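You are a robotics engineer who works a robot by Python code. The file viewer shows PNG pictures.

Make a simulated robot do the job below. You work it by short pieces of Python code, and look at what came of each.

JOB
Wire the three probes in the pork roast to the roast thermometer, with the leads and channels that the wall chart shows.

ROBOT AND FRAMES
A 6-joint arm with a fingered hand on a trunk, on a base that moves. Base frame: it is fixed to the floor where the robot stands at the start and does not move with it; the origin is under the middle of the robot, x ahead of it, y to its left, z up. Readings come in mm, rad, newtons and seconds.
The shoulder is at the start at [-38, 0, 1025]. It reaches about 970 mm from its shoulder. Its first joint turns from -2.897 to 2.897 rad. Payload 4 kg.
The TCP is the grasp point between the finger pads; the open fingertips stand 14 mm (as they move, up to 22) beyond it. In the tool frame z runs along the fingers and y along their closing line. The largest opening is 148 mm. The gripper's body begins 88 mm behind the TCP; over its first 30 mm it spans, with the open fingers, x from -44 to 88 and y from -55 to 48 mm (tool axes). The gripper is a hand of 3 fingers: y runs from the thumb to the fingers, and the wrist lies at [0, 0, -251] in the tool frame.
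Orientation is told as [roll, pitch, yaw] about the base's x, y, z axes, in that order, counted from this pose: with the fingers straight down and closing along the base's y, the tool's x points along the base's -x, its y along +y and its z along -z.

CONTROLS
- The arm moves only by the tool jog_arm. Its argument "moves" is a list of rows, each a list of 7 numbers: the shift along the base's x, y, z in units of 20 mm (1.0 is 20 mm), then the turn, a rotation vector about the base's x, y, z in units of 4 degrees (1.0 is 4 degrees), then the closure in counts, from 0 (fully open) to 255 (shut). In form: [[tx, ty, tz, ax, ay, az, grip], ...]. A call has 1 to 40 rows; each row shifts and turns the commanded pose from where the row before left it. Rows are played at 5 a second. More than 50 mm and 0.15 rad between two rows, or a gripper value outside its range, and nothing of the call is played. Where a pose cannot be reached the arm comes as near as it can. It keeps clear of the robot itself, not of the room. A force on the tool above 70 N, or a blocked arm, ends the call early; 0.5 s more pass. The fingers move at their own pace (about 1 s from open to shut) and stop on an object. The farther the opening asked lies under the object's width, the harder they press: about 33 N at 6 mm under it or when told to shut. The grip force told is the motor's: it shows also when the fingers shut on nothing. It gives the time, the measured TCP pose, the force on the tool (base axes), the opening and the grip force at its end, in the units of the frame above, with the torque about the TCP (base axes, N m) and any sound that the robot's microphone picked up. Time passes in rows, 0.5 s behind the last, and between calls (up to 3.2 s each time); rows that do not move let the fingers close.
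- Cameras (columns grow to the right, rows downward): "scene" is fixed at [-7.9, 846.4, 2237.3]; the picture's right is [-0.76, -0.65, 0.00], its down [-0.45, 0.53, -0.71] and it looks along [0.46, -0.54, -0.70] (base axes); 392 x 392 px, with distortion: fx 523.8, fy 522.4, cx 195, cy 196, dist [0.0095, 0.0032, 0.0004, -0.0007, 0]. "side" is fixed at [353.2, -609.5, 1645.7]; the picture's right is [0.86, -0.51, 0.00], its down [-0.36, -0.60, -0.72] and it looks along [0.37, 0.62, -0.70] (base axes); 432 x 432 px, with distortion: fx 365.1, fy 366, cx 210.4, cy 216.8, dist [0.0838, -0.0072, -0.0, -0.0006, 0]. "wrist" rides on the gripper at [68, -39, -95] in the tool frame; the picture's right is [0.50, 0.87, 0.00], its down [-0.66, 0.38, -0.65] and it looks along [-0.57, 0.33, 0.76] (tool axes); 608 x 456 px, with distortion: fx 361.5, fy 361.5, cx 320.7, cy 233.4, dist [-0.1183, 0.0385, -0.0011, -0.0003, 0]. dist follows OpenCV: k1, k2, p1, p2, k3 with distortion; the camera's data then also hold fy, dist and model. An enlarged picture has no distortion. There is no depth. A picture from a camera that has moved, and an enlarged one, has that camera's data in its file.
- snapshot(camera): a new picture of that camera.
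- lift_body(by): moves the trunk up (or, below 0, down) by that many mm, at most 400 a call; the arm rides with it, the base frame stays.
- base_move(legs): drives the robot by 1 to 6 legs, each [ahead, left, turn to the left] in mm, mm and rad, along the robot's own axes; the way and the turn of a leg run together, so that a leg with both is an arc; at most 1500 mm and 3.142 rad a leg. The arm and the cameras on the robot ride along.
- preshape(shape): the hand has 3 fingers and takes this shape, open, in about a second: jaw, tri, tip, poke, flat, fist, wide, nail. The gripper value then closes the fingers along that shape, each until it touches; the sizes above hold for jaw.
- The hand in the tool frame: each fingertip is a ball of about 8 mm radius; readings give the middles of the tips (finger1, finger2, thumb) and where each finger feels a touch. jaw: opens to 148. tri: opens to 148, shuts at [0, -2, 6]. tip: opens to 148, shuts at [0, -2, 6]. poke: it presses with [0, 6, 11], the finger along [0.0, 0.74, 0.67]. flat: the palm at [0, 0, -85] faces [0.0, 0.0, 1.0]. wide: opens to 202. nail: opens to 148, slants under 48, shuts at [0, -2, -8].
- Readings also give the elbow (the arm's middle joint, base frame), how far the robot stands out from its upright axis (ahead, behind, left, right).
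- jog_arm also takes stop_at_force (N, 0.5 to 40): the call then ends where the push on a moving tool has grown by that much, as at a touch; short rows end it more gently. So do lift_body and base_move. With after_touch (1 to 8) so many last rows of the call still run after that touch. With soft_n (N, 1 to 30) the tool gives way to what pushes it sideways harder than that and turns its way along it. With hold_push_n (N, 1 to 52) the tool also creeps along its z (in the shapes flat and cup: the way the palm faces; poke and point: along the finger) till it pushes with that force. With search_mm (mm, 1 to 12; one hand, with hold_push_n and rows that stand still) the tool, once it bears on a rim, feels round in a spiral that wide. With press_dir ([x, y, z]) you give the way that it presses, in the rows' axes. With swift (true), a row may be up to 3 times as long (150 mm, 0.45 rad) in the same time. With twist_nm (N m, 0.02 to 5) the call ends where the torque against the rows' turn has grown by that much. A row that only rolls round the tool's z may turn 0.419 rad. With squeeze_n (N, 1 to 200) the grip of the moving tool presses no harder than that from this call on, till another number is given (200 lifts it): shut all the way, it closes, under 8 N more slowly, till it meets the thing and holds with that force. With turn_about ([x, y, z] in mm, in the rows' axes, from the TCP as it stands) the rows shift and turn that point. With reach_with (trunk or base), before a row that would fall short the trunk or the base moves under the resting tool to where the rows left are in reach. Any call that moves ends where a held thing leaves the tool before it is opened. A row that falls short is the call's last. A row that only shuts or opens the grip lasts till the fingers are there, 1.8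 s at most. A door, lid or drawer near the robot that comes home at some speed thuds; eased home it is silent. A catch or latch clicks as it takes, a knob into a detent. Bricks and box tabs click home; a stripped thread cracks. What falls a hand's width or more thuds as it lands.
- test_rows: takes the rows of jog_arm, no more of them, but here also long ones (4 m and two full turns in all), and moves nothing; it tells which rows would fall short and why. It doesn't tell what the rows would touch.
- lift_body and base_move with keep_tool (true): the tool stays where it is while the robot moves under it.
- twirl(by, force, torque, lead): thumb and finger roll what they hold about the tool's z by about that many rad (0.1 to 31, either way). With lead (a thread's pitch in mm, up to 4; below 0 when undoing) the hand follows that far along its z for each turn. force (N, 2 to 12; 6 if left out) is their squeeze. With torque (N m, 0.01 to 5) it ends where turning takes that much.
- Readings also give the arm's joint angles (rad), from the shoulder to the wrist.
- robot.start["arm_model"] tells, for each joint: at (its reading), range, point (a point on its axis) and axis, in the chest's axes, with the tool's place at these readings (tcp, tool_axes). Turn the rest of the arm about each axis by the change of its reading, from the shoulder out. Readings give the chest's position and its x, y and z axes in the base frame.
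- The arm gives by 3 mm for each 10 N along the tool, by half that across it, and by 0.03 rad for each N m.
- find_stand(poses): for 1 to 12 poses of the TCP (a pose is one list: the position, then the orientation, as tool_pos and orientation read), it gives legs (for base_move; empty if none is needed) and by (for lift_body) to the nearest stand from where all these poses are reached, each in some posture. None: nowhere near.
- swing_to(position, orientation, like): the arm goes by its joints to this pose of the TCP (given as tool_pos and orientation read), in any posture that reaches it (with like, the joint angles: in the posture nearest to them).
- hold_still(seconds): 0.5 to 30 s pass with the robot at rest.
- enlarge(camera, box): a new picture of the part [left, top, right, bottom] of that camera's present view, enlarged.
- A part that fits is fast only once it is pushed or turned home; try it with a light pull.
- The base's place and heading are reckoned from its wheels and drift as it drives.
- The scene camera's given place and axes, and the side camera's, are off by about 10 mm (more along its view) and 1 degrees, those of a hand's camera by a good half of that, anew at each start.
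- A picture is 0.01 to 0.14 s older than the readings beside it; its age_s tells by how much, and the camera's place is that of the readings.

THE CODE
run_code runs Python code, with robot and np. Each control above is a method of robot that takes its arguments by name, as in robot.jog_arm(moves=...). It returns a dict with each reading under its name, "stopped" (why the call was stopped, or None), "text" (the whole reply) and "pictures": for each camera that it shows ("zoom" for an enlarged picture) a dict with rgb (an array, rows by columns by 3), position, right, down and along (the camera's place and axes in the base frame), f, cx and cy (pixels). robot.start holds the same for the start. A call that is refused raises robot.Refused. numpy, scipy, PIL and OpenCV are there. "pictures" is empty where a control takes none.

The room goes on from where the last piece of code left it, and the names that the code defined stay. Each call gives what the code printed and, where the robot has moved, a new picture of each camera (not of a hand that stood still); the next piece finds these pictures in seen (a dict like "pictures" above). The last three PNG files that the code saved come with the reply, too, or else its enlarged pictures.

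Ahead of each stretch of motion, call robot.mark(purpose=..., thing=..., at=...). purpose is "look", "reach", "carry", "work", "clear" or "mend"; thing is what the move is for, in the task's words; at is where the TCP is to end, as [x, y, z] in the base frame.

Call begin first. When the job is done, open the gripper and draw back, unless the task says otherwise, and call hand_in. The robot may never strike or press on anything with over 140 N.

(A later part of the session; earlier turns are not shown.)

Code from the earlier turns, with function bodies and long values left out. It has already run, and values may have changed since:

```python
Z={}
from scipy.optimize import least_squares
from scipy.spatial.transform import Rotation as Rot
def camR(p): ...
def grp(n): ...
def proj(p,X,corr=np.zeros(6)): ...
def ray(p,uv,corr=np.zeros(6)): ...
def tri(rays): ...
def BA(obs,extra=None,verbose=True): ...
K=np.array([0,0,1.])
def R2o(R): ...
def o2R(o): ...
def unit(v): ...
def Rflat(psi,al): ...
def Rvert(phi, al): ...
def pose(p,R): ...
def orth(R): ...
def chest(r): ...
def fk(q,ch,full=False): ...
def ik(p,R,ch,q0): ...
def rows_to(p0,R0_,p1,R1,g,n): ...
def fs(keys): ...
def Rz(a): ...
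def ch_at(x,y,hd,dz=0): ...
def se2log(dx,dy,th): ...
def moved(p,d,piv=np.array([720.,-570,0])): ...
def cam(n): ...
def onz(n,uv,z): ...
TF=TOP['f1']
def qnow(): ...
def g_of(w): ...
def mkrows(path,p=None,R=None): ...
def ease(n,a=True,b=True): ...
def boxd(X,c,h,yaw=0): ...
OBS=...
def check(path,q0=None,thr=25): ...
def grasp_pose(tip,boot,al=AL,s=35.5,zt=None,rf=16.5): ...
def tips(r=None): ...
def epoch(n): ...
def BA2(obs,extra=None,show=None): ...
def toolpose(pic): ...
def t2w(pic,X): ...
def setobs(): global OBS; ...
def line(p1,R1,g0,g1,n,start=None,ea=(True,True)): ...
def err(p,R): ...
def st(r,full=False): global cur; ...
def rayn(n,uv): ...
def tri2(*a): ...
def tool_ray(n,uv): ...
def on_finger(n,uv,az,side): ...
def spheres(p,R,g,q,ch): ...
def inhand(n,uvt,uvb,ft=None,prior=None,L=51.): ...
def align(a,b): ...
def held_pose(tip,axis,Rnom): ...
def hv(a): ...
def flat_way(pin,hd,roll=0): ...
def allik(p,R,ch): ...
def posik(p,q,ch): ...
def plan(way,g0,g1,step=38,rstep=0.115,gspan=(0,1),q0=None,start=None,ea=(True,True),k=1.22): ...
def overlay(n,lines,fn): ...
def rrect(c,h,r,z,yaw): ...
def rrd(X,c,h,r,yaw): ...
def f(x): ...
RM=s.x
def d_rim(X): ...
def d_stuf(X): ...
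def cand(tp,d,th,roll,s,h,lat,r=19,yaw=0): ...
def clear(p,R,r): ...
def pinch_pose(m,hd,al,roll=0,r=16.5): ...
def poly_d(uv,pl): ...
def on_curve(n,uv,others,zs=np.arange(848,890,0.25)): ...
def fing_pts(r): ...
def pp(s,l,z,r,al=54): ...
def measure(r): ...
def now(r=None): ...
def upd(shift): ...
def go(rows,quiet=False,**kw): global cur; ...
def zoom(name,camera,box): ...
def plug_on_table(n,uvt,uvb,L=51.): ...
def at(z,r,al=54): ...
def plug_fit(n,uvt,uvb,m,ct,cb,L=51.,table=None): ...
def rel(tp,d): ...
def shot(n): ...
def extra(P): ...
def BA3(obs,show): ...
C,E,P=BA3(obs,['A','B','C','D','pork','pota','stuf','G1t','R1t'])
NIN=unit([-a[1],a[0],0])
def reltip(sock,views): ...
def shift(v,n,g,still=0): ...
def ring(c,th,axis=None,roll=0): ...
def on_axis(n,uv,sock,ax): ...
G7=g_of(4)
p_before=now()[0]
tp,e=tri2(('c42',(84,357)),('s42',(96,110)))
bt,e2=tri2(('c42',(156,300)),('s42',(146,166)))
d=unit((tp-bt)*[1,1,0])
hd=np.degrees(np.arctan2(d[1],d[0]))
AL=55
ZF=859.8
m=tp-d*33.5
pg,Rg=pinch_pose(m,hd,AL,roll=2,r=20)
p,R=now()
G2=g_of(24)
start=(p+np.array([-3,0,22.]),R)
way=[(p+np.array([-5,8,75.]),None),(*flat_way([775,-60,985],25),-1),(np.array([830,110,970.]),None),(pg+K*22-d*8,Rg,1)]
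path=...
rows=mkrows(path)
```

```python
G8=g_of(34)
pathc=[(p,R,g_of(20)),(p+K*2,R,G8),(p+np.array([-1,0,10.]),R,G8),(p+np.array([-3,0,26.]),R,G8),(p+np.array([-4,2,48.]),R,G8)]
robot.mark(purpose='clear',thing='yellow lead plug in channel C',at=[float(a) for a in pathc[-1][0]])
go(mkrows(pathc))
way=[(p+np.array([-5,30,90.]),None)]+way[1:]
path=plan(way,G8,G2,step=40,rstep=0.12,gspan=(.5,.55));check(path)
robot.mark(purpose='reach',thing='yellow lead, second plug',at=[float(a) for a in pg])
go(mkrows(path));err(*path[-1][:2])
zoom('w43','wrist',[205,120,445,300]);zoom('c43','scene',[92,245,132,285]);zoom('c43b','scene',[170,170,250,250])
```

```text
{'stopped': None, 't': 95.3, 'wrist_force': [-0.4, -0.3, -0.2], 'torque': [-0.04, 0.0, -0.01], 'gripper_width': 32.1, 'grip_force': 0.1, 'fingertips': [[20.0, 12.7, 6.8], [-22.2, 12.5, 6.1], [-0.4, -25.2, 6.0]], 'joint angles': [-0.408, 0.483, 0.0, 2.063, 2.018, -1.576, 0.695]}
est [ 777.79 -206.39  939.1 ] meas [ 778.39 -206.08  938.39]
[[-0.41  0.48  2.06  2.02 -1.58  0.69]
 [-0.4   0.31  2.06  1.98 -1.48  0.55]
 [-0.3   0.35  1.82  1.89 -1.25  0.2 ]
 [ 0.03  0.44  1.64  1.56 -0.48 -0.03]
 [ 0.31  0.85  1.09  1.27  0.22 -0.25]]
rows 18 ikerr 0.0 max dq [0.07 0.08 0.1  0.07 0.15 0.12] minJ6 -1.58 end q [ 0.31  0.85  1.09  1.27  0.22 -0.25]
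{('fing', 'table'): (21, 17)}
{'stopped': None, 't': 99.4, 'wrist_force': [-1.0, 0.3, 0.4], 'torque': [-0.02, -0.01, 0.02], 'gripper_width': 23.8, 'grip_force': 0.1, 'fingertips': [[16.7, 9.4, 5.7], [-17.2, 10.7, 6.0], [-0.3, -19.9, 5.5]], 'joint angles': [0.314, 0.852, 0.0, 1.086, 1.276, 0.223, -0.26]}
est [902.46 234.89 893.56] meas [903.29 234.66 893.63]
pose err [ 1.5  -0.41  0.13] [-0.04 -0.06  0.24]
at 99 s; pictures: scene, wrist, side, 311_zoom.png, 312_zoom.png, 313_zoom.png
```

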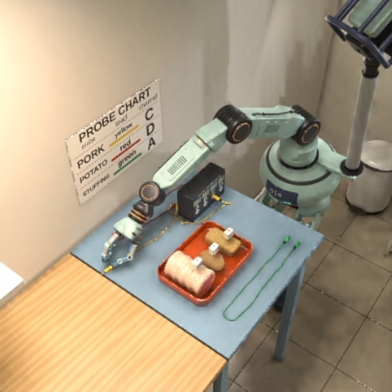

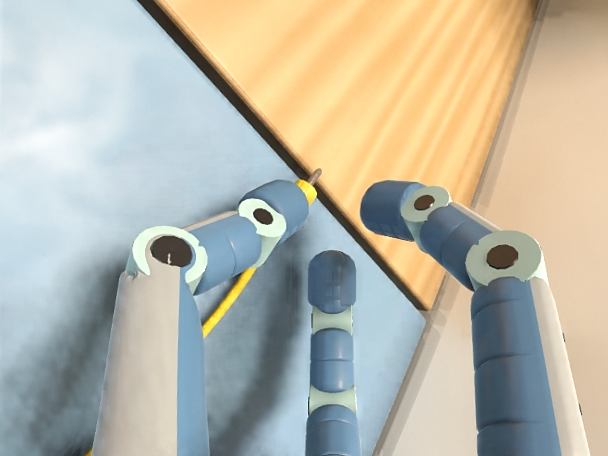

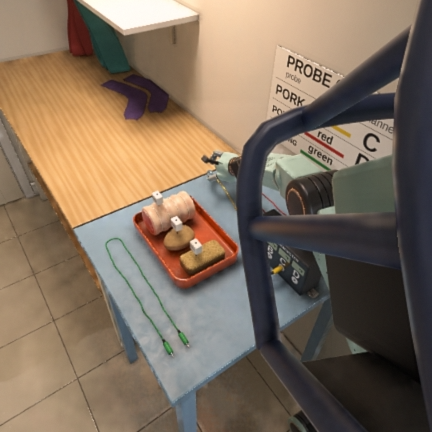

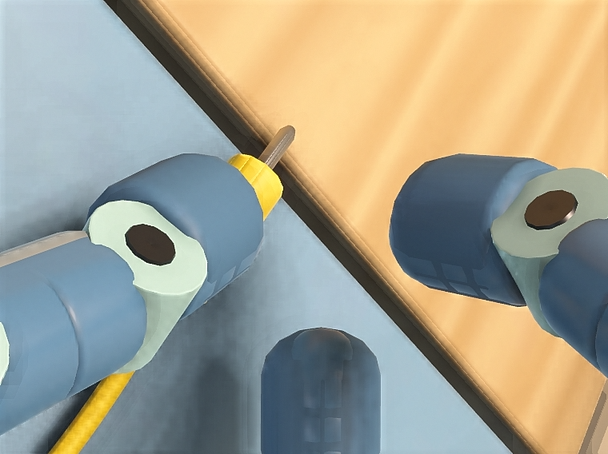

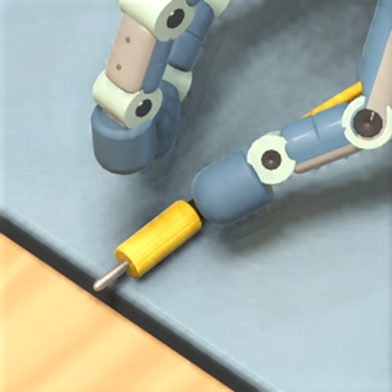

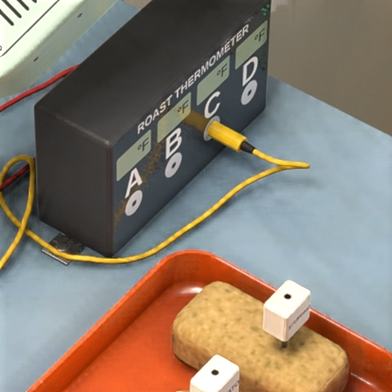

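```python
t2=onz('w43',(292,128),857.);print(t2,tp,tri2(('w43',(292,128)),('c43',(96,288))))
tp=(t2*2+tp)/3;m=tp-d*33.8
def at(z,r): return pinch_pose([m[0],m[1],z],hd,AL,roll=2,r=r)
G5=g_of(20)
path=line(*at(ZF+5,20),G2,G2,4,ea=(True,False))+[(*at(ZF+2,20),G2),(*at(ZF+0.5,18),G5),(*at(ZF-1.2,18),G5),(*at(ZF-2.2,18),G5)];path+=[path[-1]]*3
go(mkrows(path));print(tips())
zoom('w44','wrist',[245,150,425,285]);zoom('c44','scene',[92,245,132,285])
```

```text
[902.32 277.3  857.  ] [903.38 275.91 857.52] (array([902.32, 276.83, 857.92]), [0.48, 0.48])
{'stopped': None, 't': 101.9, 'wrist_force': [-0.1, 0.0, 2.5], 'mean force': [-0.61, 0.5, 2.43], 'torque': [0.01, 0.01, -0.01], 'gripper_width': 19.5, 'grip_force': 0.1, 'fingertips': [[14.2, 9.7, 5.6], [-14.3, 9.0, 5.8], [-0.2, -17.5, 6.2]], 'touch': [None, [-22.2, 8.0, 10.9], [-5.1, -18.7, 14.6]], 'joint angles': [0.305, 0.916, 0.0, 1.03, 1.312, 0.213, -0.293]}
est [900.7  243.67 868.7 ] meas [900.66 244.16 869.12]
[[902.73 258.67 880.7 ]
 [914.69 243.66 859.62]
 [884.72 245.41 859.54]]
at 102 s; pictures: scene, wrist, side, 317_zoom.png, 318_zoom.png
```

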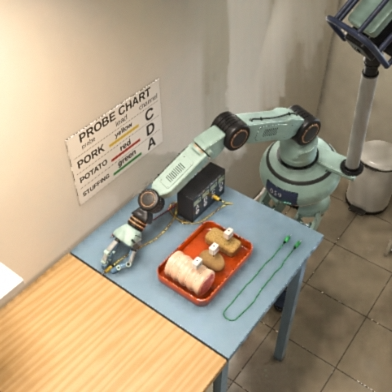

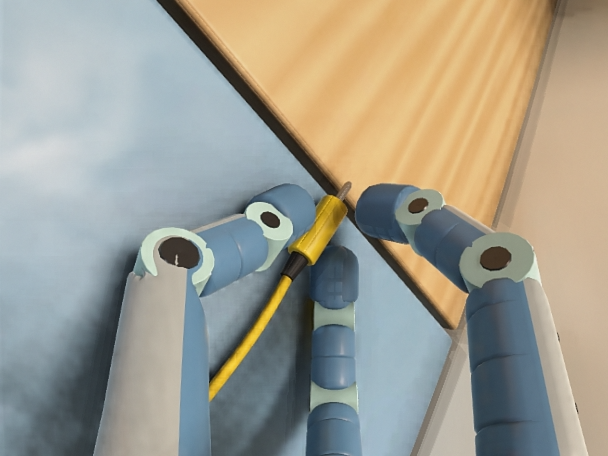

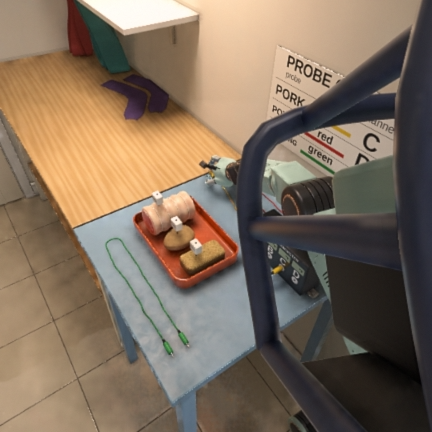

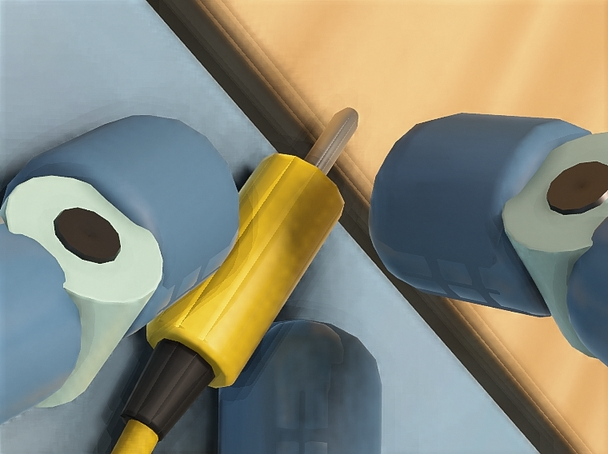

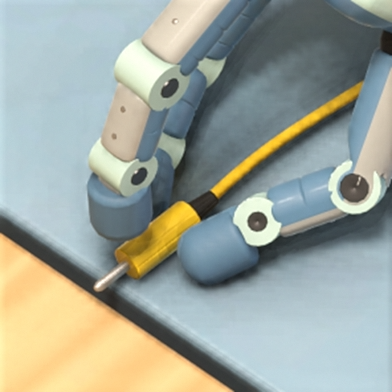

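```python
tp,bt,d=plug_fit('w44',(351,110),(140,425),'c44',(96,288),(216,196),table=851.);rel(tp,d)
GH=g_of(12)
rows=[[0,0,-dz/20,0,0,0,g] for dz,g in[(1.8,g_of(16.5)),(1.4,GH),(0.3,GH),(0,GH),(0,GH)]]
go(rows,squeeze_n=6);print(tips());zoom('w45','wrist',[245,150,425,285])
robot.mark(purpose='carry',thing='yellow lead plug to the pork probe',at=[637,117,1005])
go([[0,0,0.2,0,0,0,GH],[0,0,0.45,0,0,0,GH],[0,0,0,0,0,0,GH],[0,0,0,0,0,0,GH]])
zoom('w46','wrist',[245,150,425,285]);zoom('c46','scene',[92,243,132,283])
```

```text
tip [901.29 276.29 856.98] boot [897.95 225.15 857.65] heading 86.3 pitch -0.8 res [ 0.6  0.8  0.3 -0.6 -0.1  0.7  0.6  0.2]
f1 s 17.8 left -2.6 up 23.5
f2 s 31.7 left -15.5 up 2.2
th s 31.9 left 14.5 up 2.1
{'stopped': None, 't': 103.0, 'wrist_force': [-1.2, -0.4, 3.3], 'mean force': [-1.56, -0.85, 3.8], 'torque': [-0.01, 0.07, 0.02], 'gripper_width': 15.0, 'grip_force': 6.2, 'fingertips': [[6.2, 4.2, 1.5], [-10.2, 8.5, 4.7], [-0.2, -13.4, 4.6]], 'touch': [None, [-9.1, 2.1, 6.3], [-4.3, -11.3, 8.8]], 'joint angles': [0.305, 0.922, 0.0, 1.028, 1.325, 0.213, -0.305]}
est [900.87 243.85 865.61] meas [901.26 244.25 866.54]
[[901.88 249.75 871.94]
 [913.07 244.73 859.8 ]
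 [889.02 244.9  858.85]]
{'stopped': None, 't': 103.9, 'wrist_force': [-0.5, 0.5, -0.2], 'mean force': [-0.27, -0.1, -0.33], 'torque': [0.02, 0.04, -0.01], 'gripper_width': 13.6, 'grip_force': 3.1, 'fingertips': [[9.3, 5.7, 3.9], [-10.4, 6.9, 5.2], [-0.5, -13.7, 6.0]], 'touch': [None, [-9.4, 1.3, 7.3], [-3.9, -10.3, 6.4]], 'joint angles': [0.307, 0.901, 0.0, 1.031, 1.246, 0.218, -0.227]}
est [901.18 243.76 878.47] meas [902.1  243.52 878.05]
at 104 s; pictures: scene, wrist, side, 322_zoom.png, 325_zoom.png, 326_zoom.png
```

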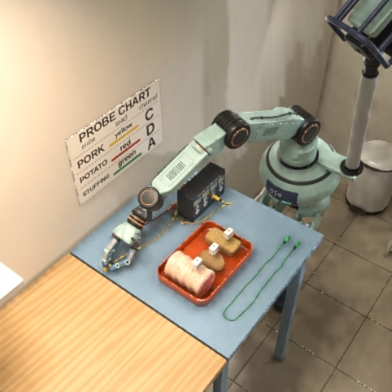

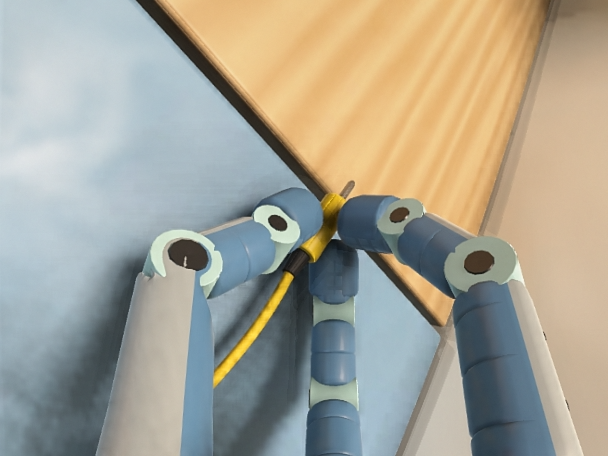

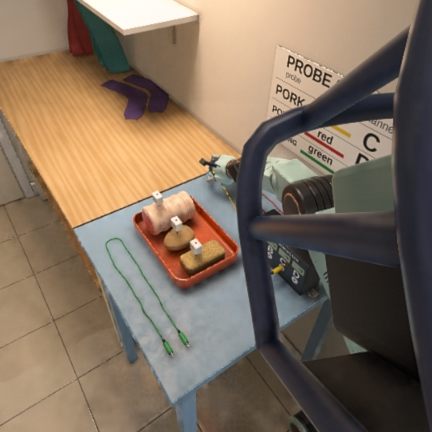

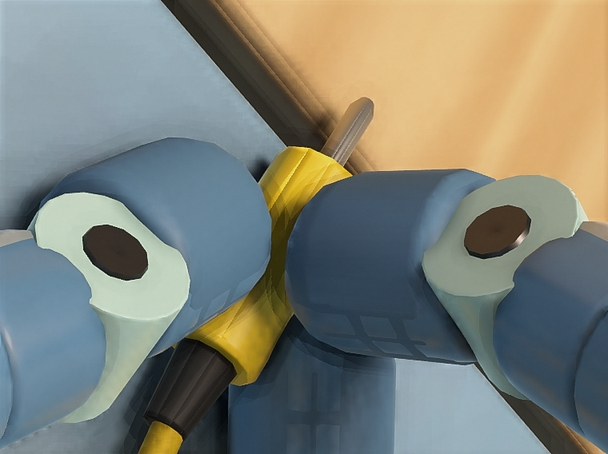

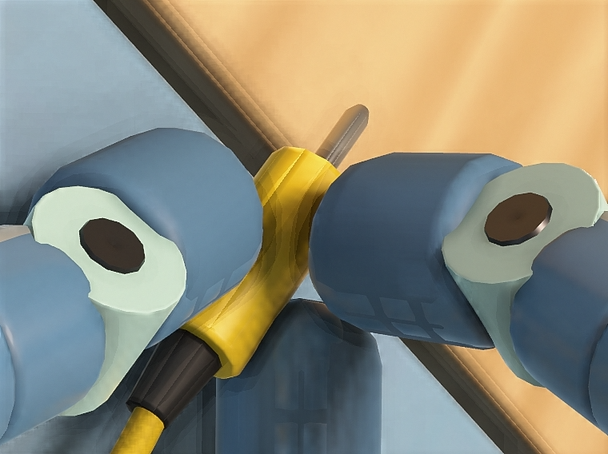

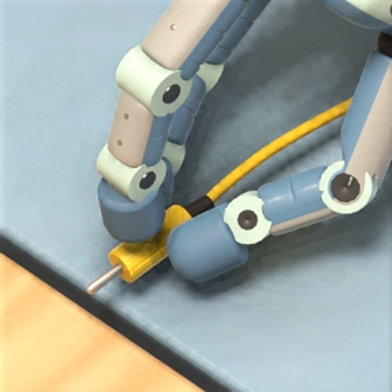

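```python
tp,bt,d=plug_fit('w46',(364,107),(143,416),'c46',(89,292),(212,200));rel(tp,d)
go([[0,0,0.1,0,0,0,g_of(9)]]*2+[[0,0,0,0,0,0,g_of(9)]]*2,squeeze_n=12)
zoom('w47','wrist',[245,150,425,285]);zoom('c47','scene',[92,243,132,283])
```

```text
tip [901.85 276.88 868.6 ] boot [896.97 225.71 869.06] heading 84.6 pitch -0.5 res [ 1.   0.6 -0.7 -0.3  0.6  0.8 -0.3  0. ]
f1 s 24.7 left -3.1 up 16.2
f2 s 32.6 left -13.7 up 1.5
th s 33.6 left 9.1 up 0.4
{'stopped': None, 't': 104.8, 'wrist_force': [0.3, 0.7, 0.0], 'mean force': [-0.31, -0.16, -0.12], 'torque': [0.01, 0.01, -0.02], 'gripper_width': 12.3, 'grip_force': 4.6, 'fingertips': [[5.0, 2.8, 2.1], [-9.9, 7.6, 5.1], [-0.1, -13.8, 5.2]], 'touch': [None, [-9.2, 1.2, 6.3], [-4.3, -9.1, 6.0]], 'joint angles': [0.307, 0.895, 0.0, 1.031, 1.222, 0.22, -0.201]}
est [901.17 243.89 882.31] meas [901.12 244.32 881.76]
at 105 s; pictures: scene, wrist, side, 330_zoom.png, 331_zoom.png
```

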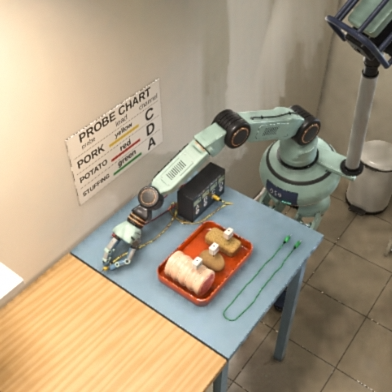

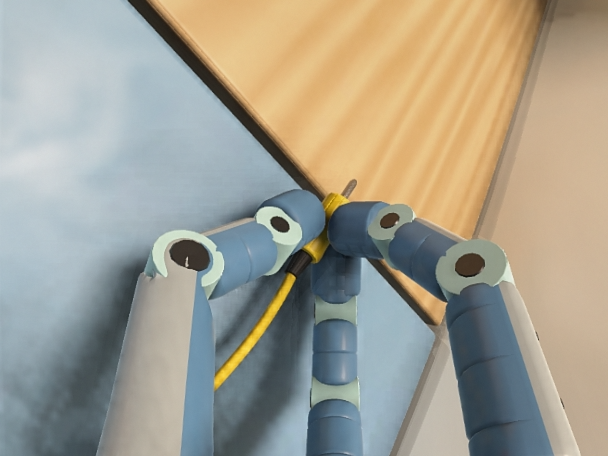

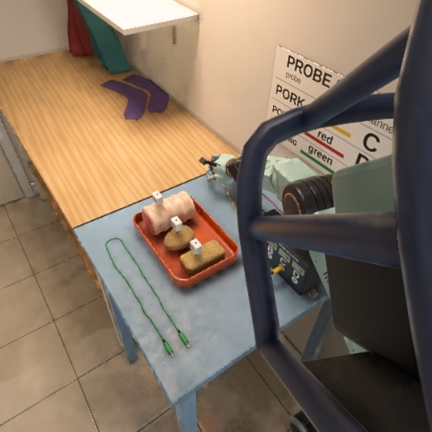

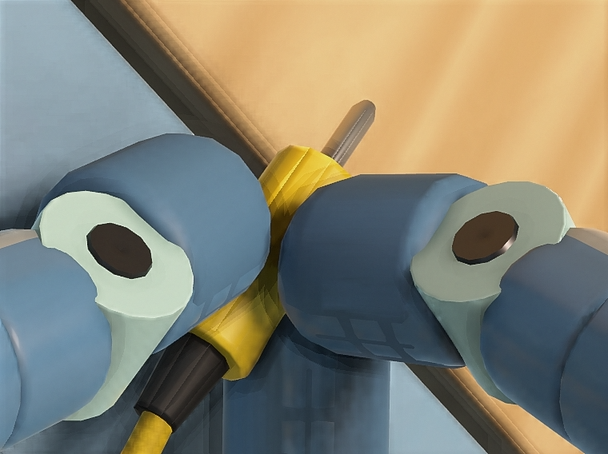

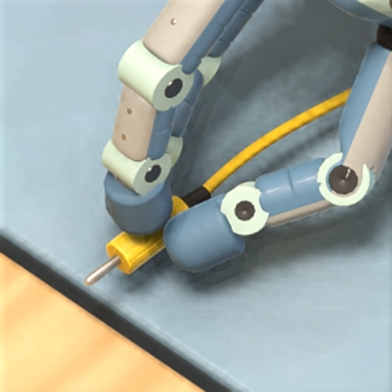

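```python
def circ(x,y,z,r): a=np.linspace(0,2*np.pi,40);return np.c_[np.full(40,x),y+r*np.cos(a),z+r*np.sin(a)]
def ell(c,h,z): a=np.linspace(0,2*np.pi,40);return np.c_[c[0]+h[0]*np.cos(a),c[1]+h[1]*np.sin(a),np.full(40,z)]
L=[(circ(x,118,897,r),(0,255,255)) for x,r in[(603,36),(612,44),(725,44),(735,36)]]+[(ell((660,25),(48,31),881),(0,0,255)),(rrect(RM[:2]+[0,-1.5],RM[2:4],RM[4],879.5,RM[5]),(0,255,0))]
zoom('c47t','scene',[150,210,260,320])
overlay('s_tray',L,'o1.png');overlay('c47t',L,'o2.png');overlay('w3_probes',L,'o3.png')
```

```text
at 105 s; pictures: o1.png, o2.png, o3.png
```

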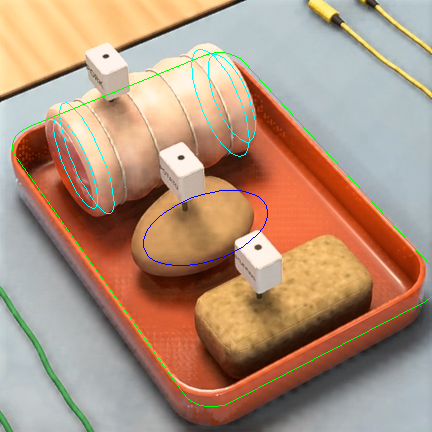

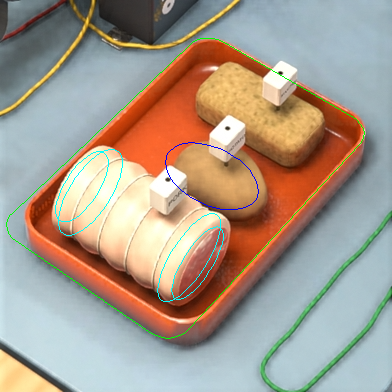

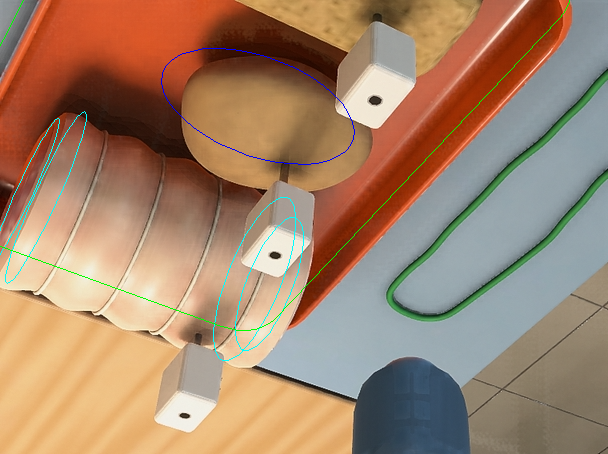

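```python
zoom('c47r','scene',[153,215,218,280]);zoom('s47r','side',[178,185,250,257])
print(proj(cam('c47r'),np.array([[775,y,879.5] for y in(-50,0,50,100,150)]),C['scene']),proj(cam('s47r'),np.array([[775,y,879.5] for y in(-50,0,50,100,150)]),C['side']))
```

```text
[[261.46  87.77]
 [205.48 139.81]
 [147.73 193.5 ]
 [ 88.13 248.91]
 [ 26.59 306.12]] [[319.81 323.06]
 [261.02 257.83]
 [205.44 196.16]
 [152.81 137.77]
 [102.9   82.39]]
at 105 s; pictures: 334_zoom.png, 335_zoom.png
```

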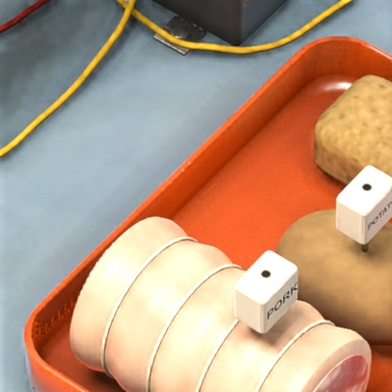

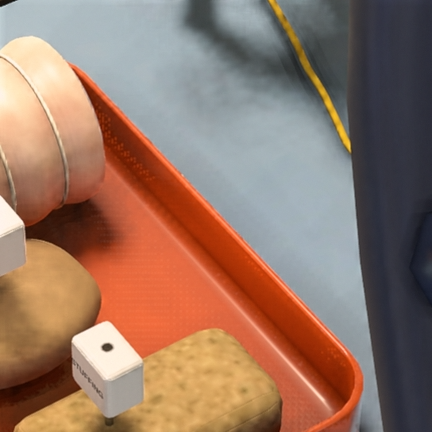

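```python
pts=[]
for n,L_ in {'c47r':[(295,53),(250,97),(200,146),(150,196),(100,246),(38,307)],'s47r':[(75,66),(130,119),(200,192),(280,276),(345,347)],'w17':[(405,0),(375,110),(347,205)],'w26':[(455,0),(390,115),(327,230)],'w22':[(598,0),(540,130),(492,232)]}.items():
    X=np.array([onz(n,uv,880.) for uv in L_]);print(n,X[:,:2].round(1).tolist());pts+=list(X)
pts=np.array(pts);k=np.polyfit(pts[:,1],pts[:,0],1);print(k,np.degrees(np.arctan(k[0])))
def rimx(y): return np.polyval(k,y)-1.5
RIMHD=90-np.degrees(np.arctan(k[0]))
tp,bt,d=plug_fit('w47',(371,103),(151,420),'c47',(87,283),(206,192));rel(tp,d)
p,R=now();HT,HD=inhand('w47',(371,103),(151,420),prior=(R.T@(tp-p),R.T@d))
```

```text
c47r [[776.5, -82.5], [775.4, -40.1], [774.2, 5.8], [772.6, 50.9], [771.0, 94.7], [769.6, 146.9]]
s47r [[768.8, 168.5], [772.1, 117.8], [774.0, 53.5], [775.8, -15.3], [776.2, -68.9]]
w17 [[781.3, -27.1], [782.5, -52.0], [782.8, -73.8]]
w26 [[775.6, 14.0], [776.5, -30.5], [778.0, -70.4]]
w22 [[781.3, -8.1], [783.2, -45.4], [783.8, -73.4]]
[ -0.05 776.72] -2.770529164825731
tip [901.74 277.52 873.44] boot [898.78 226.38 872.1 ] heading 86.7 pitch 1.5 res [ 0.6  0.3 -0.5 -0.1  0.5  0.7 -0.   0. ]
f1 s 27.8 left -0.6 up 12.6
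f2 s 31.7 left -11.8 up 2.0
th s 32.8 left 11.7 up 0.9
inhand res [ 0.22  0.49 -0.59] L 51.109128327294755
tip [10.73  5.04 33.19] axis [0.54 0.28 0.79] virtual tip [ -1.   -11.82  33.19] virtual axis [-0.02 -0.61  0.79] pinch from tip [28.4, 32.7, 33.4]
at 105 s; pictures: none, as the robot has not moved
```

```python
for n in('w17','w22','w26','w16_b','w18','w21'): print(n,Z[n]['position'])
def ln(x0,z): return np.array([[x0-0.028*(y+50),y,z] for y in np.linspace(-90,170,14)])
def ln2(y0,z): return np.array([[x,y0+0.028*(x-730),z] for x in np.linspace(600,755,10)])
L=[(ln(775,881.5),(0,255,0)),(ln(770,890),(0,255,255)),(ln2(-112.5,881.5),(0,255,0)),(ln2(-107,890),(0,255,255))]
overlay('w17',L,'o1.png');overlay('w18',L,'o2.png');overlay('s47r',L,'o3.png')
```

```text
w17 [ 641.8 -113.4  993.5]
w22 [ 645.9 -158.8  989.9]
w26 [ 659.7 -159.  1032.8]
w16_b [ 707.7  -81.1 1041.3]
w18 [ 642.2 -147.6  998.5]
w21 [ 643.  -165.2  975.7]
at 105 s; pictures: o1.png, o2.png, o3.png
```

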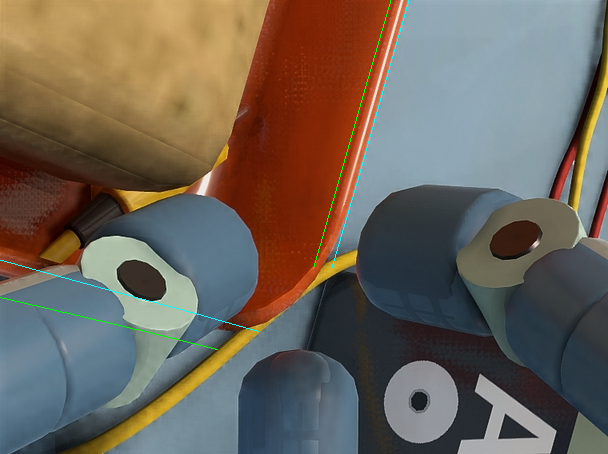

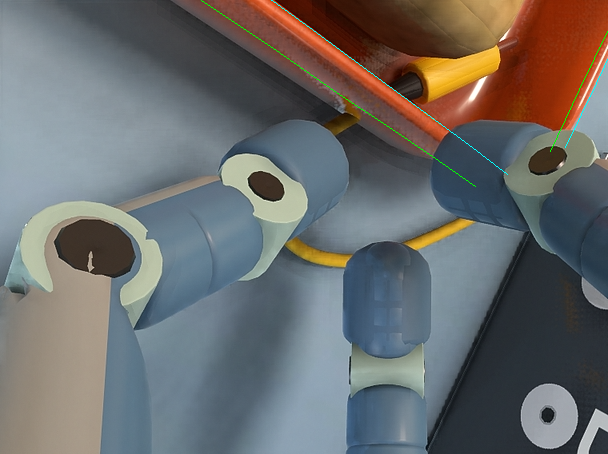

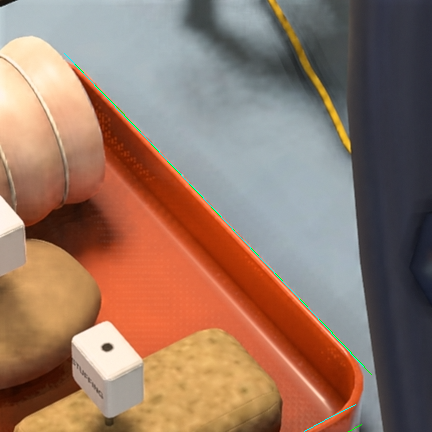

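```python
RO={'c47r':[(250,97),(200,146),(150,196),(100,246),(38,307)],'s47r':[(75,66),(130,119),(200,192),(280,276),(345,347)],'w17':[(407,0),(378,105),(349,205)],'w26':[(455,0),(390,115),(327,230)],'w22':[(598,0),(540,130),(492,232)],'w16_b':[(322,5),(372,92)]}
def f(x):
    out=[]
    for n,L_ in RO.items():
        X=np.array([onz(n,uv,x[2]) for uv in L_]);out+=list(X[:,0]-(x[0]+x[1]*(X[:,1]-50)))
    return np.array(out)
s=least_squares(f,[768,-0.028,889]);RF=s.x;print(RF,s.fun.round(1))
RZ=RF[2];RIMHD=90-np.degrees(np.arctan(RF[1]));print(RIMHD)
def rimx(y): return RF[0]+RF[1]*(y-50)-1.5
OBS['pork']=(np.array([668,117,897.]),np.array([66,43,44.]),0);OBS['tray']=(np.array([672,36,870.]),np.array([97,145,18.]),1.6);OBS['food']=(np.array([675,-63,876.]),np.array([57,29,23.]),1.5);OBS['potato']=(np.array([652,24,880.]),np.array([48,31,28.]),0)
YS=62.
def seat_pose(dz,y=YS):
    ax=hv(RIMHD);return held_pose(np.array([rimx(y),y,RZ+6+dz])+ax*33,ax,Rflat(RIMHD,AL)@TF)
print(allik(*seat_pose(0),chest(cur)))
for y in(50,62,75):
    p_,R_=seat_pose(-9,y);check([(p_,R_,g_of(20))],q0=allik(p_,R_,chest(cur))[0],thr=20)
```

```text
[767.96  -0.03 888.87] [ 0.   0.2 -0.1 -0.3 -0.2 -0.7  1.1  1.   0.8 -0.5 -0.   0.3  0.1 -0.9 -1.3 -1.1 -0.1  0.6  0.4  0.7  0. ]
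91.71220606984893
[array([ 0.14,  0.39,  1.94, -0.31, -0.3 ,  1.31]), array([ 0.14,  0.39,  1.94,  2.83,  0.3 , -1.84])]
rows 1 ikerr 0.0 max dq [0. 0. 0. 0. 0. 0.] minJ6 -0.35 end q [ 0.14  0.39  1.99 -0.28 -0.35  1.27]
{('fing', 'tray'): (-12, 0), ('fing', 'food'): (16, 0), ('fing', 'potato'): (13, 0), ('palm', 'thermo'): (17, 0)}
rows 1 ikerr 0.0 max dq [0. 0. 0. 0. 0. 0.] minJ6 -0.32 end q [ 0.14  0.41  1.94 -0.29 -0.32  1.28]
{('fing', 'pork'): (12, 0), ('fing', 'tray'): (-12, 0), ('fing', 'potato'): (12, 0)}
rows 1 ikerr 0.0 max dq [0. 0. 0. 0. 0. 0.] minJ6 -0.3 end q [ 0.14  0.43  1.89 -0.3  -0.3   1.3 ]
{('fing', 'pork'): (7, 0), ('fing', 'tray'): (-12, 0), ('fing', 'potato'): (12, 0)}
at 105 s; pictures: none, as the robot has not moved
```

```python
YS=72.;GH=g_of(9)
p,R=now()
way=[(p+np.array([-45,-45,30.]),None),(seat_pose(16,YS)[0]+[25,20,0],None),(*seat_pose(8,YS),-1)]
path=plan(way,GH,GH,step=18,rstep=0.07);check(path);rows=mkrows(path);t=robot.test_rows(moves=rows)['text'];print(t)
for p_,R_,g in path[::2]:
    a=R_@HD;print(p_.round(),np.degrees([np.arctan2(a[1],a[0]),np.arcsin(a[2])]).round())
```

```text
[[ 0.31  0.89  1.03  1.22  0.22 -0.2 ]
 [ 0.22  0.69  1.31  0.74  0.07  0.27]
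 [ 0.15  0.42  1.82 -0.12 -0.2   1.12]
 [ 0.14  0.39  1.9  -0.34 -0.27  1.34]]
rows 16 ikerr 0.0 max dq [0.02 0.05 0.07 0.12 0.04 0.12] minJ6 -0.27 end q [ 0.14  0.39  1.9  -0.34 -0.27  1.34]
{('fing', 'table'): (17, 0), ('fing', 'pork'): (10, 14), ('fing', 'tray'): (8, 15), ('fing', 'potato'): (15, 15)}
every row is in reach
fingertips at the last pose, as now bent (base frame): [[765.0, 76.0, 916.0], [776.0, 72.0, 906.0], [753.0, 71.0, 905.0]]
[897. 240. 886.] [87.  2.]
[878. 223. 901.] [86.  1.]
[857. 200. 912.] [85. -1.]
[839. 172. 916.] [85. -1.]
[823. 142. 919.] [85. -1.]
[806. 112. 921.] [86. -1.]
[786.  87. 921.] [89. -0.]
[770.  74. 915.] [91.  0.]
at 105 s; pictures: scene, wrist, side
```

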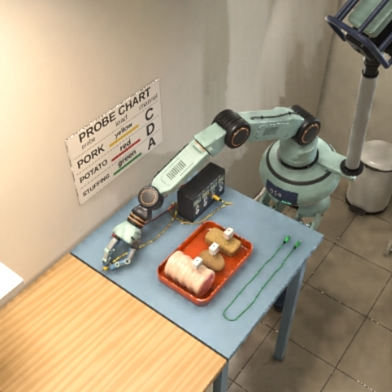

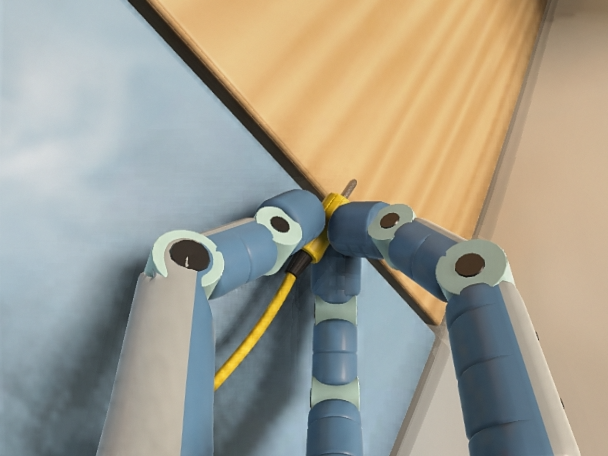

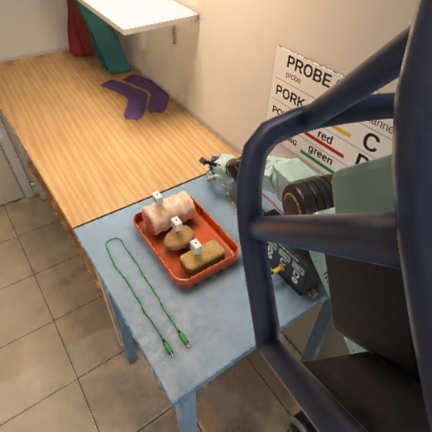

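```python
way=[(np.array([858,160,889.]),None),(np.array([815,98,918.]),None),(*seat_pose(8,YS),-1)]
path=plan(way,GH,GH,step=19,rstep=0.07);check(path);rows=mkrows(path);t=robot.test_rows(moves=rows)['text'];print(t)
if t.startswith('every'):
    robot.mark(purpose='carry',thing='yellow lead plug, to seat it in the fingers on the tray rim',at=[float(a) for a in seat_pose(-9,YS)[0]])
    go(rows);err(*path[-1][:2])
    zoom('w48','wrist',[235,135,435,285]);zoom('c48','scene',[163,228,203,268]);zoom('s48','side',[185,185,240,240])
```

```text
[[ 0.31  0.89  1.03  1.22  0.22 -0.2 ]
 [ 0.22  0.64  1.45  0.58  0.02  0.43]
 [ 0.17  0.44  1.77  0.03 -0.15  0.97]
 [ 0.14  0.39  1.9  -0.34 -0.27  1.34]]
rows 15 ikerr 0.0 max dq [0.02 0.05 0.08 0.14 0.04 0.13] minJ6 -0.27 end q [ 0.14  0.39  1.9  -0.34 -0.27  1.34]
{('fing', 'table'): (13, 0), ('fing', 'pork'): (11, 14), ('fing', 'tray'): (8, 14), ('fing', 'potato'): (15, 14)}
every row is in reach
fingertips at the last pose, as now bent (base frame): [[765.0, 76.0, 916.0], [776.0, 72.0, 906.0], [753.0, 71.0, 905.0]]
{'stopped': None, 't': 108.2, 'wrist_force': [-0.5, 0.3, -0.6], 'torque': [0.04, 0.02, -0.01], 'gripper_width': 11.4, 'grip_force': 5.8, 'fingertips': [[4.4, 2.4, 2.1], [-9.9, 7.6, 5.1], [-0.1, -13.8, 5.2]], 'touch': [None, [-9.3, 0.3, 6.1], [-3.8, -9.3, 5.8]], 'joint angles': [0.138, 0.394, 0.0, 1.906, -0.337, -0.276, 1.339]}
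est [765.77  71.36 913.3 ] meas [765.38  71.14 912.52]
pose err [-0.23 -0.13 -0.46] [ 0.08  0.23 -0.11]
at 108 s; pictures: scene, wrist, side, 341_zoom.png, 342_zoom.png, 343_zoom.png
```

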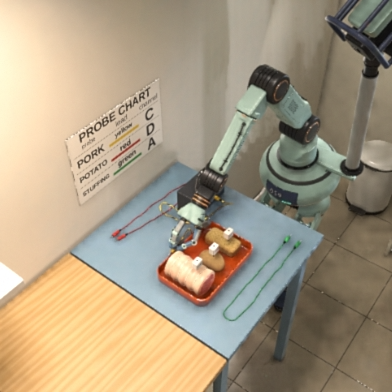

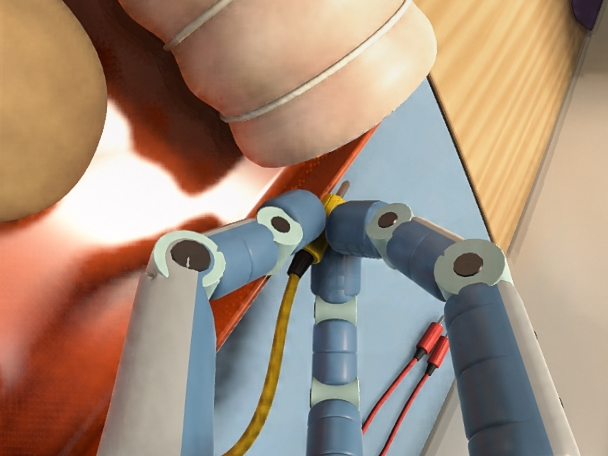

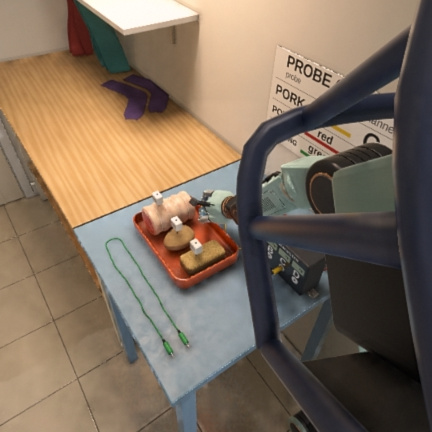

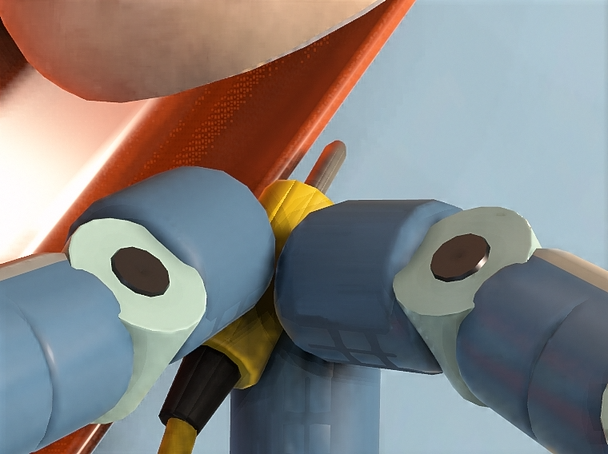

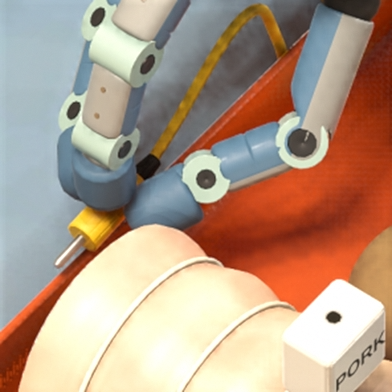

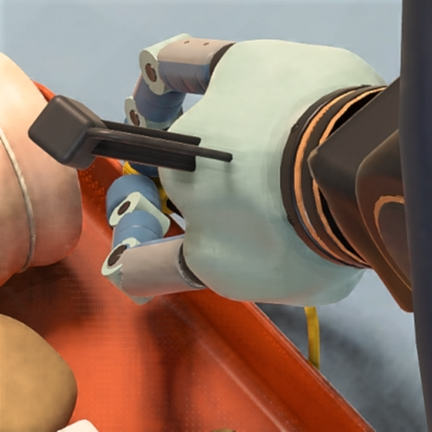

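```python
tp,bt,d=plug_fit('w48',(340,143),(179,424),'c48',(57,267),(154,160));rel(tp,d)
p,R=now();HT,HD=inhand('w48',(340,143),(179,424),prior=(R.T@(tp-p),R.T@d))
for uv in[(415,0),(350,90),(295,168),(110,425)]:
    x=onz('w48',uv,RZ);print(x,x[0]-rimx(x[1]))
t=p+R@HT;a=R@HD;print('axis at 33',t-33*a,'rim x',rimx((t-33*a)[1]),np.degrees([np.arctan2(a[1],a[0]),np.arcsin(a[2])]))
```

```text
tip [765.02 104.49 897.74] boot [765.63  54.   905.09] heading 90.7 pitch -8.3 res [ 0.1  0.  -0.1 -0.   0.  -0.1 -0.2  0. ]
f1 s 30.9 left 0.8 up 13.1
f2 s 33.1 left -10.8 up 3.1
th s 34.0 left 12.7 up 1.2
inhand res [-0.03  0.13 -0.48] L 50.98537407103312
tip [ 6.92  3.54 36.05] axis [0.43 0.24 0.87] virtual tip [-0.39 -7.77 36.05] virtual axis [-0.01 -0.49  0.87] pinch from tip [30.9, 33.3, 34.0]
[766.21 140.87 888.87] 2.467225312615028
[766.75 118.8  888.87] 2.3462671645963837
[767.37 101.48 888.87] 2.4545635705400173
[768.63  52.27 888.87] 2.2444799583713575
axis at 33 [765.75  72.   902.06] rim x 765.8001501921949 [90.98 -7.94]
at 108 s; pictures: none, as the robot has not moved
```

```python
p,R=now();piv=p+R@(HT-33*HD);Rn=Rot.from_rotvec(np.cross(hv(RIMHD),K)*np.radians(3)).as_matrix()
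def about(p,R,piv,Rn,sh): return piv+Rn@(p-piv)+sh,Rn@R
tg=about(p,R,piv,Rn,np.array([0.4,0,-11.]))
path=line(*tg,GH,GH,5);check(path,thr=15);path+=[path[-1]]*2
robot.mark(purpose='work',thing='yellow lead plug, seating it in the fingers on the tray rim',at=[float(a) for a in tg[0]-K*7])
go(mkrows(path),stop_at_force=12);print(tips())
zoom('w49','wrist',[235,135,435,285]);zoom('c49','scene',[163,228,203,268])
```

```text
rows 5 ikerr 0.0 max dq [0.   0.01 0.01 0.02 0.03 0.02] minJ6 -0.39 end q [ 0.14  0.42  1.94 -0.25 -0.39  1.26]
{('fing', 'pork'): (11, 0), ('fing', 'tray'): (-4, 4), ('fing', 'potato'): (13, 1)}
{'stopped': None, 't': 109.9, 'wrist_force': [-2.0, 0.0, 10.2], 'mean force': [-2.08, 0.12, 10.4], 'torque': [0.08, 0.03, -0.02], 'gripper_width': 12.3, 'grip_force': 11.8, 'fingertips': [[4.3, 1.5, 1.8], [-9.2, 8.1, 5.2], [0.0, -12.5, 4.7]], 'touch': [[1.0, 0.9, 9.5], [-7.3, 3.1, 4.7], [-3.1, -7.9, 4.9]], 'joint angles': [0.141, 0.417, 0.0, 1.941, -0.262, -0.387, 1.264]}
est [766.06  70.66 903.28] meas [765.74  70.39 905.83]
[[764.05  74.   909.1 ]
 [776.47  72.15 900.16]
 [754.02  70.34 898.66]]
at 110 s; pictures: scene, wrist, side, 347_zoom.png, 348_zoom.png
```

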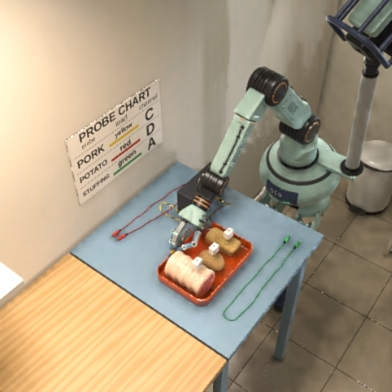

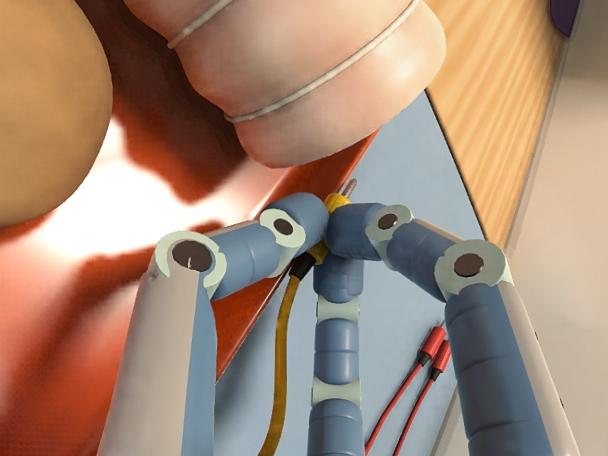

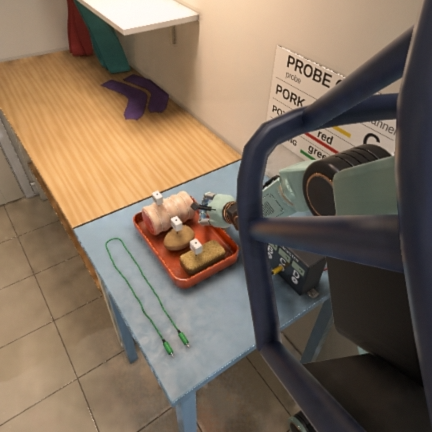

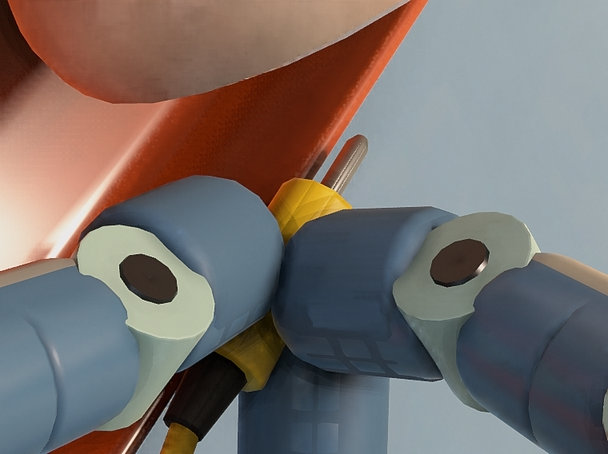

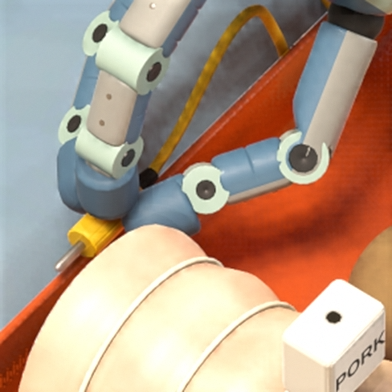

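```python
go(shift([0,0,0],2,GH)+shift([0,0,-4],3,GH,still=3),squeeze_n=1.5);print(tips())
zoom('w50','wrist',[235,135,435,285]);zoom('c50','scene',[163,228,203,268])
```

```text
{'stopped': None, 't': 111.7, 'wrist_force': [0.2, -0.7, 5.1], 'mean force': [0.26, -1.21, 5.48], 'torque': [0.09, -0.01, 0.02], 'gripper_width': 12.9, 'grip_force': 1.0, 'fingertips': [[12.5, 8.1, 6.2], [-13.0, 6.7, 6.3], [0.0, -13.6, 6.3]], 'touch': [[8.5, 5.3, 11.1], [-7.0, 2.3, 3.8], [-1.7, -6.8, 5.1]], 'joint angles': [0.141, 0.428, 0.0, 1.943, -0.251, -0.398, 1.251]}
est [766.09  70.52 899.5 ] meas [766.19  70.07 900.19]
[[765.96  83.92 909.27]
 [777.46  71.17 890.37]
 [753.38  71.72 891.38]]
at 112 s; pictures: scene, wrist, side, 352_zoom.png, 353_zoom.png
```

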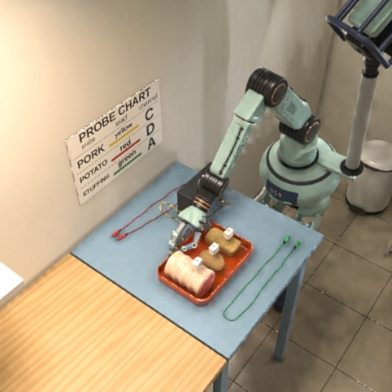

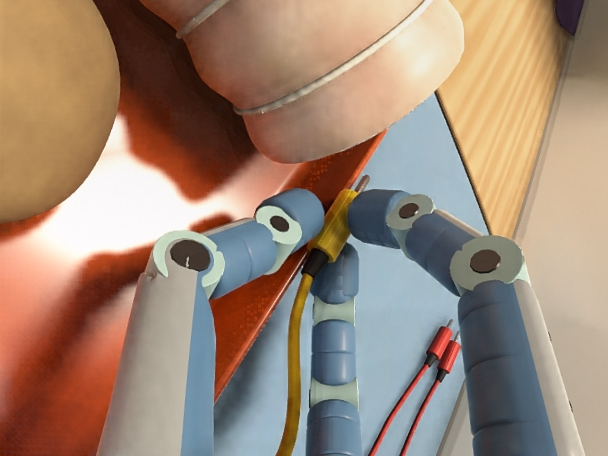

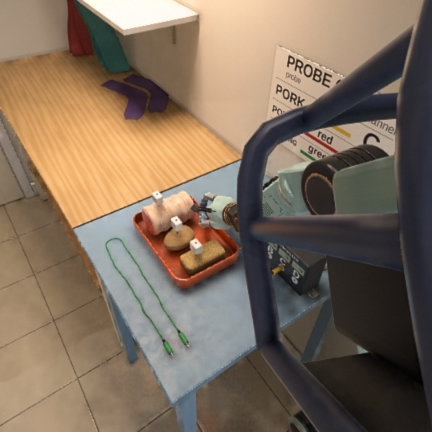

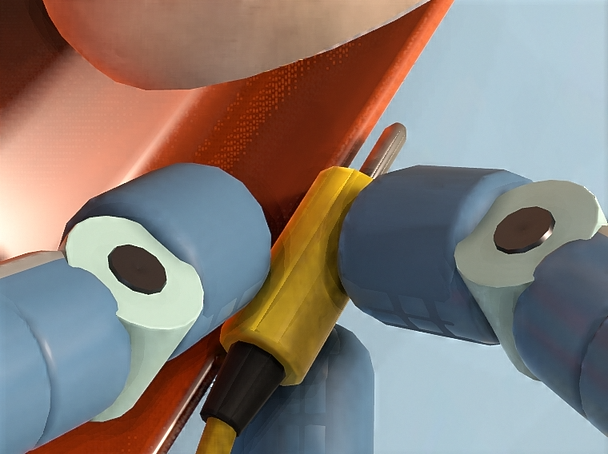

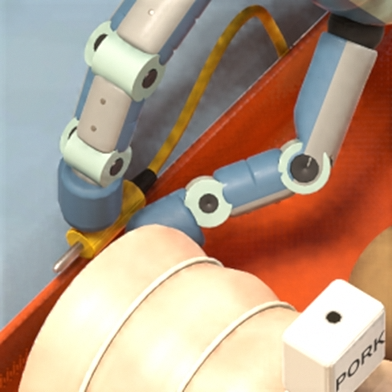

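```python
tp,bt,d=plug_fit('w50',(402,126),(219,424),'c50',(57,271),(150,176));rel(tp,d)
GH=g_of(5)
robot.mark(purpose='carry',thing='yellow lead plug to the pork probe',at=[637,117,1010])
go(shift([0,0,1],1,GH)+shift([0,0,1],2,GH)+shift([0,0,14],3,GH,still=2),squeeze_n=22);print(tips())
zoom('w51','wrist',[245,150,425,285]);zoom('c51','scene',[163,226,203,266])
```

```text
tip [764.25 106.09 896.94] boot [766.79  55.24 895.84] heading 92.9 pitch 1.2 res [-0.2 -0.3 -0.2  0.3  0.3 -0.3  0.1  0. ]
f1 s 22.0 left -0.6 up 12.8
f2 s 35.7 left -11.5 up -5.8
th s 33.9 left 12.6 up -4.8
{'stopped': None, 't': 113.6, 'wrist_force': [-0.3, 0.4, -0.1], 'mean force': [-0.45, -0.19, -0.25], 'torque': [0.03, -0.04, -0.02], 'gripper_width': 13.3, 'grip_force': 15.5, 'fingertips': [[8.0, 5.0, 3.9], [-9.9, 7.2, 5.9], [0.0, -11.7, 6.1]], 'touch': [[4.6, 3.0, 7.8], [-5.7, 2.6, 3.7], [-0.7, -7.3, 3.9]], 'joint angles': [0.14, 0.398, 0.0, 1.936, -0.276, -0.356, 1.279]}
est [765.85  70.44 915.12] meas [764.99  70.17 913.74]
[[764.41  78.38 919.42]
 [775.24  71.88 906.39]
 [753.92  71.41 905.67]]
at 114 s; pictures: scene, wrist, side, 357_zoom.png, 358_zoom.png
```

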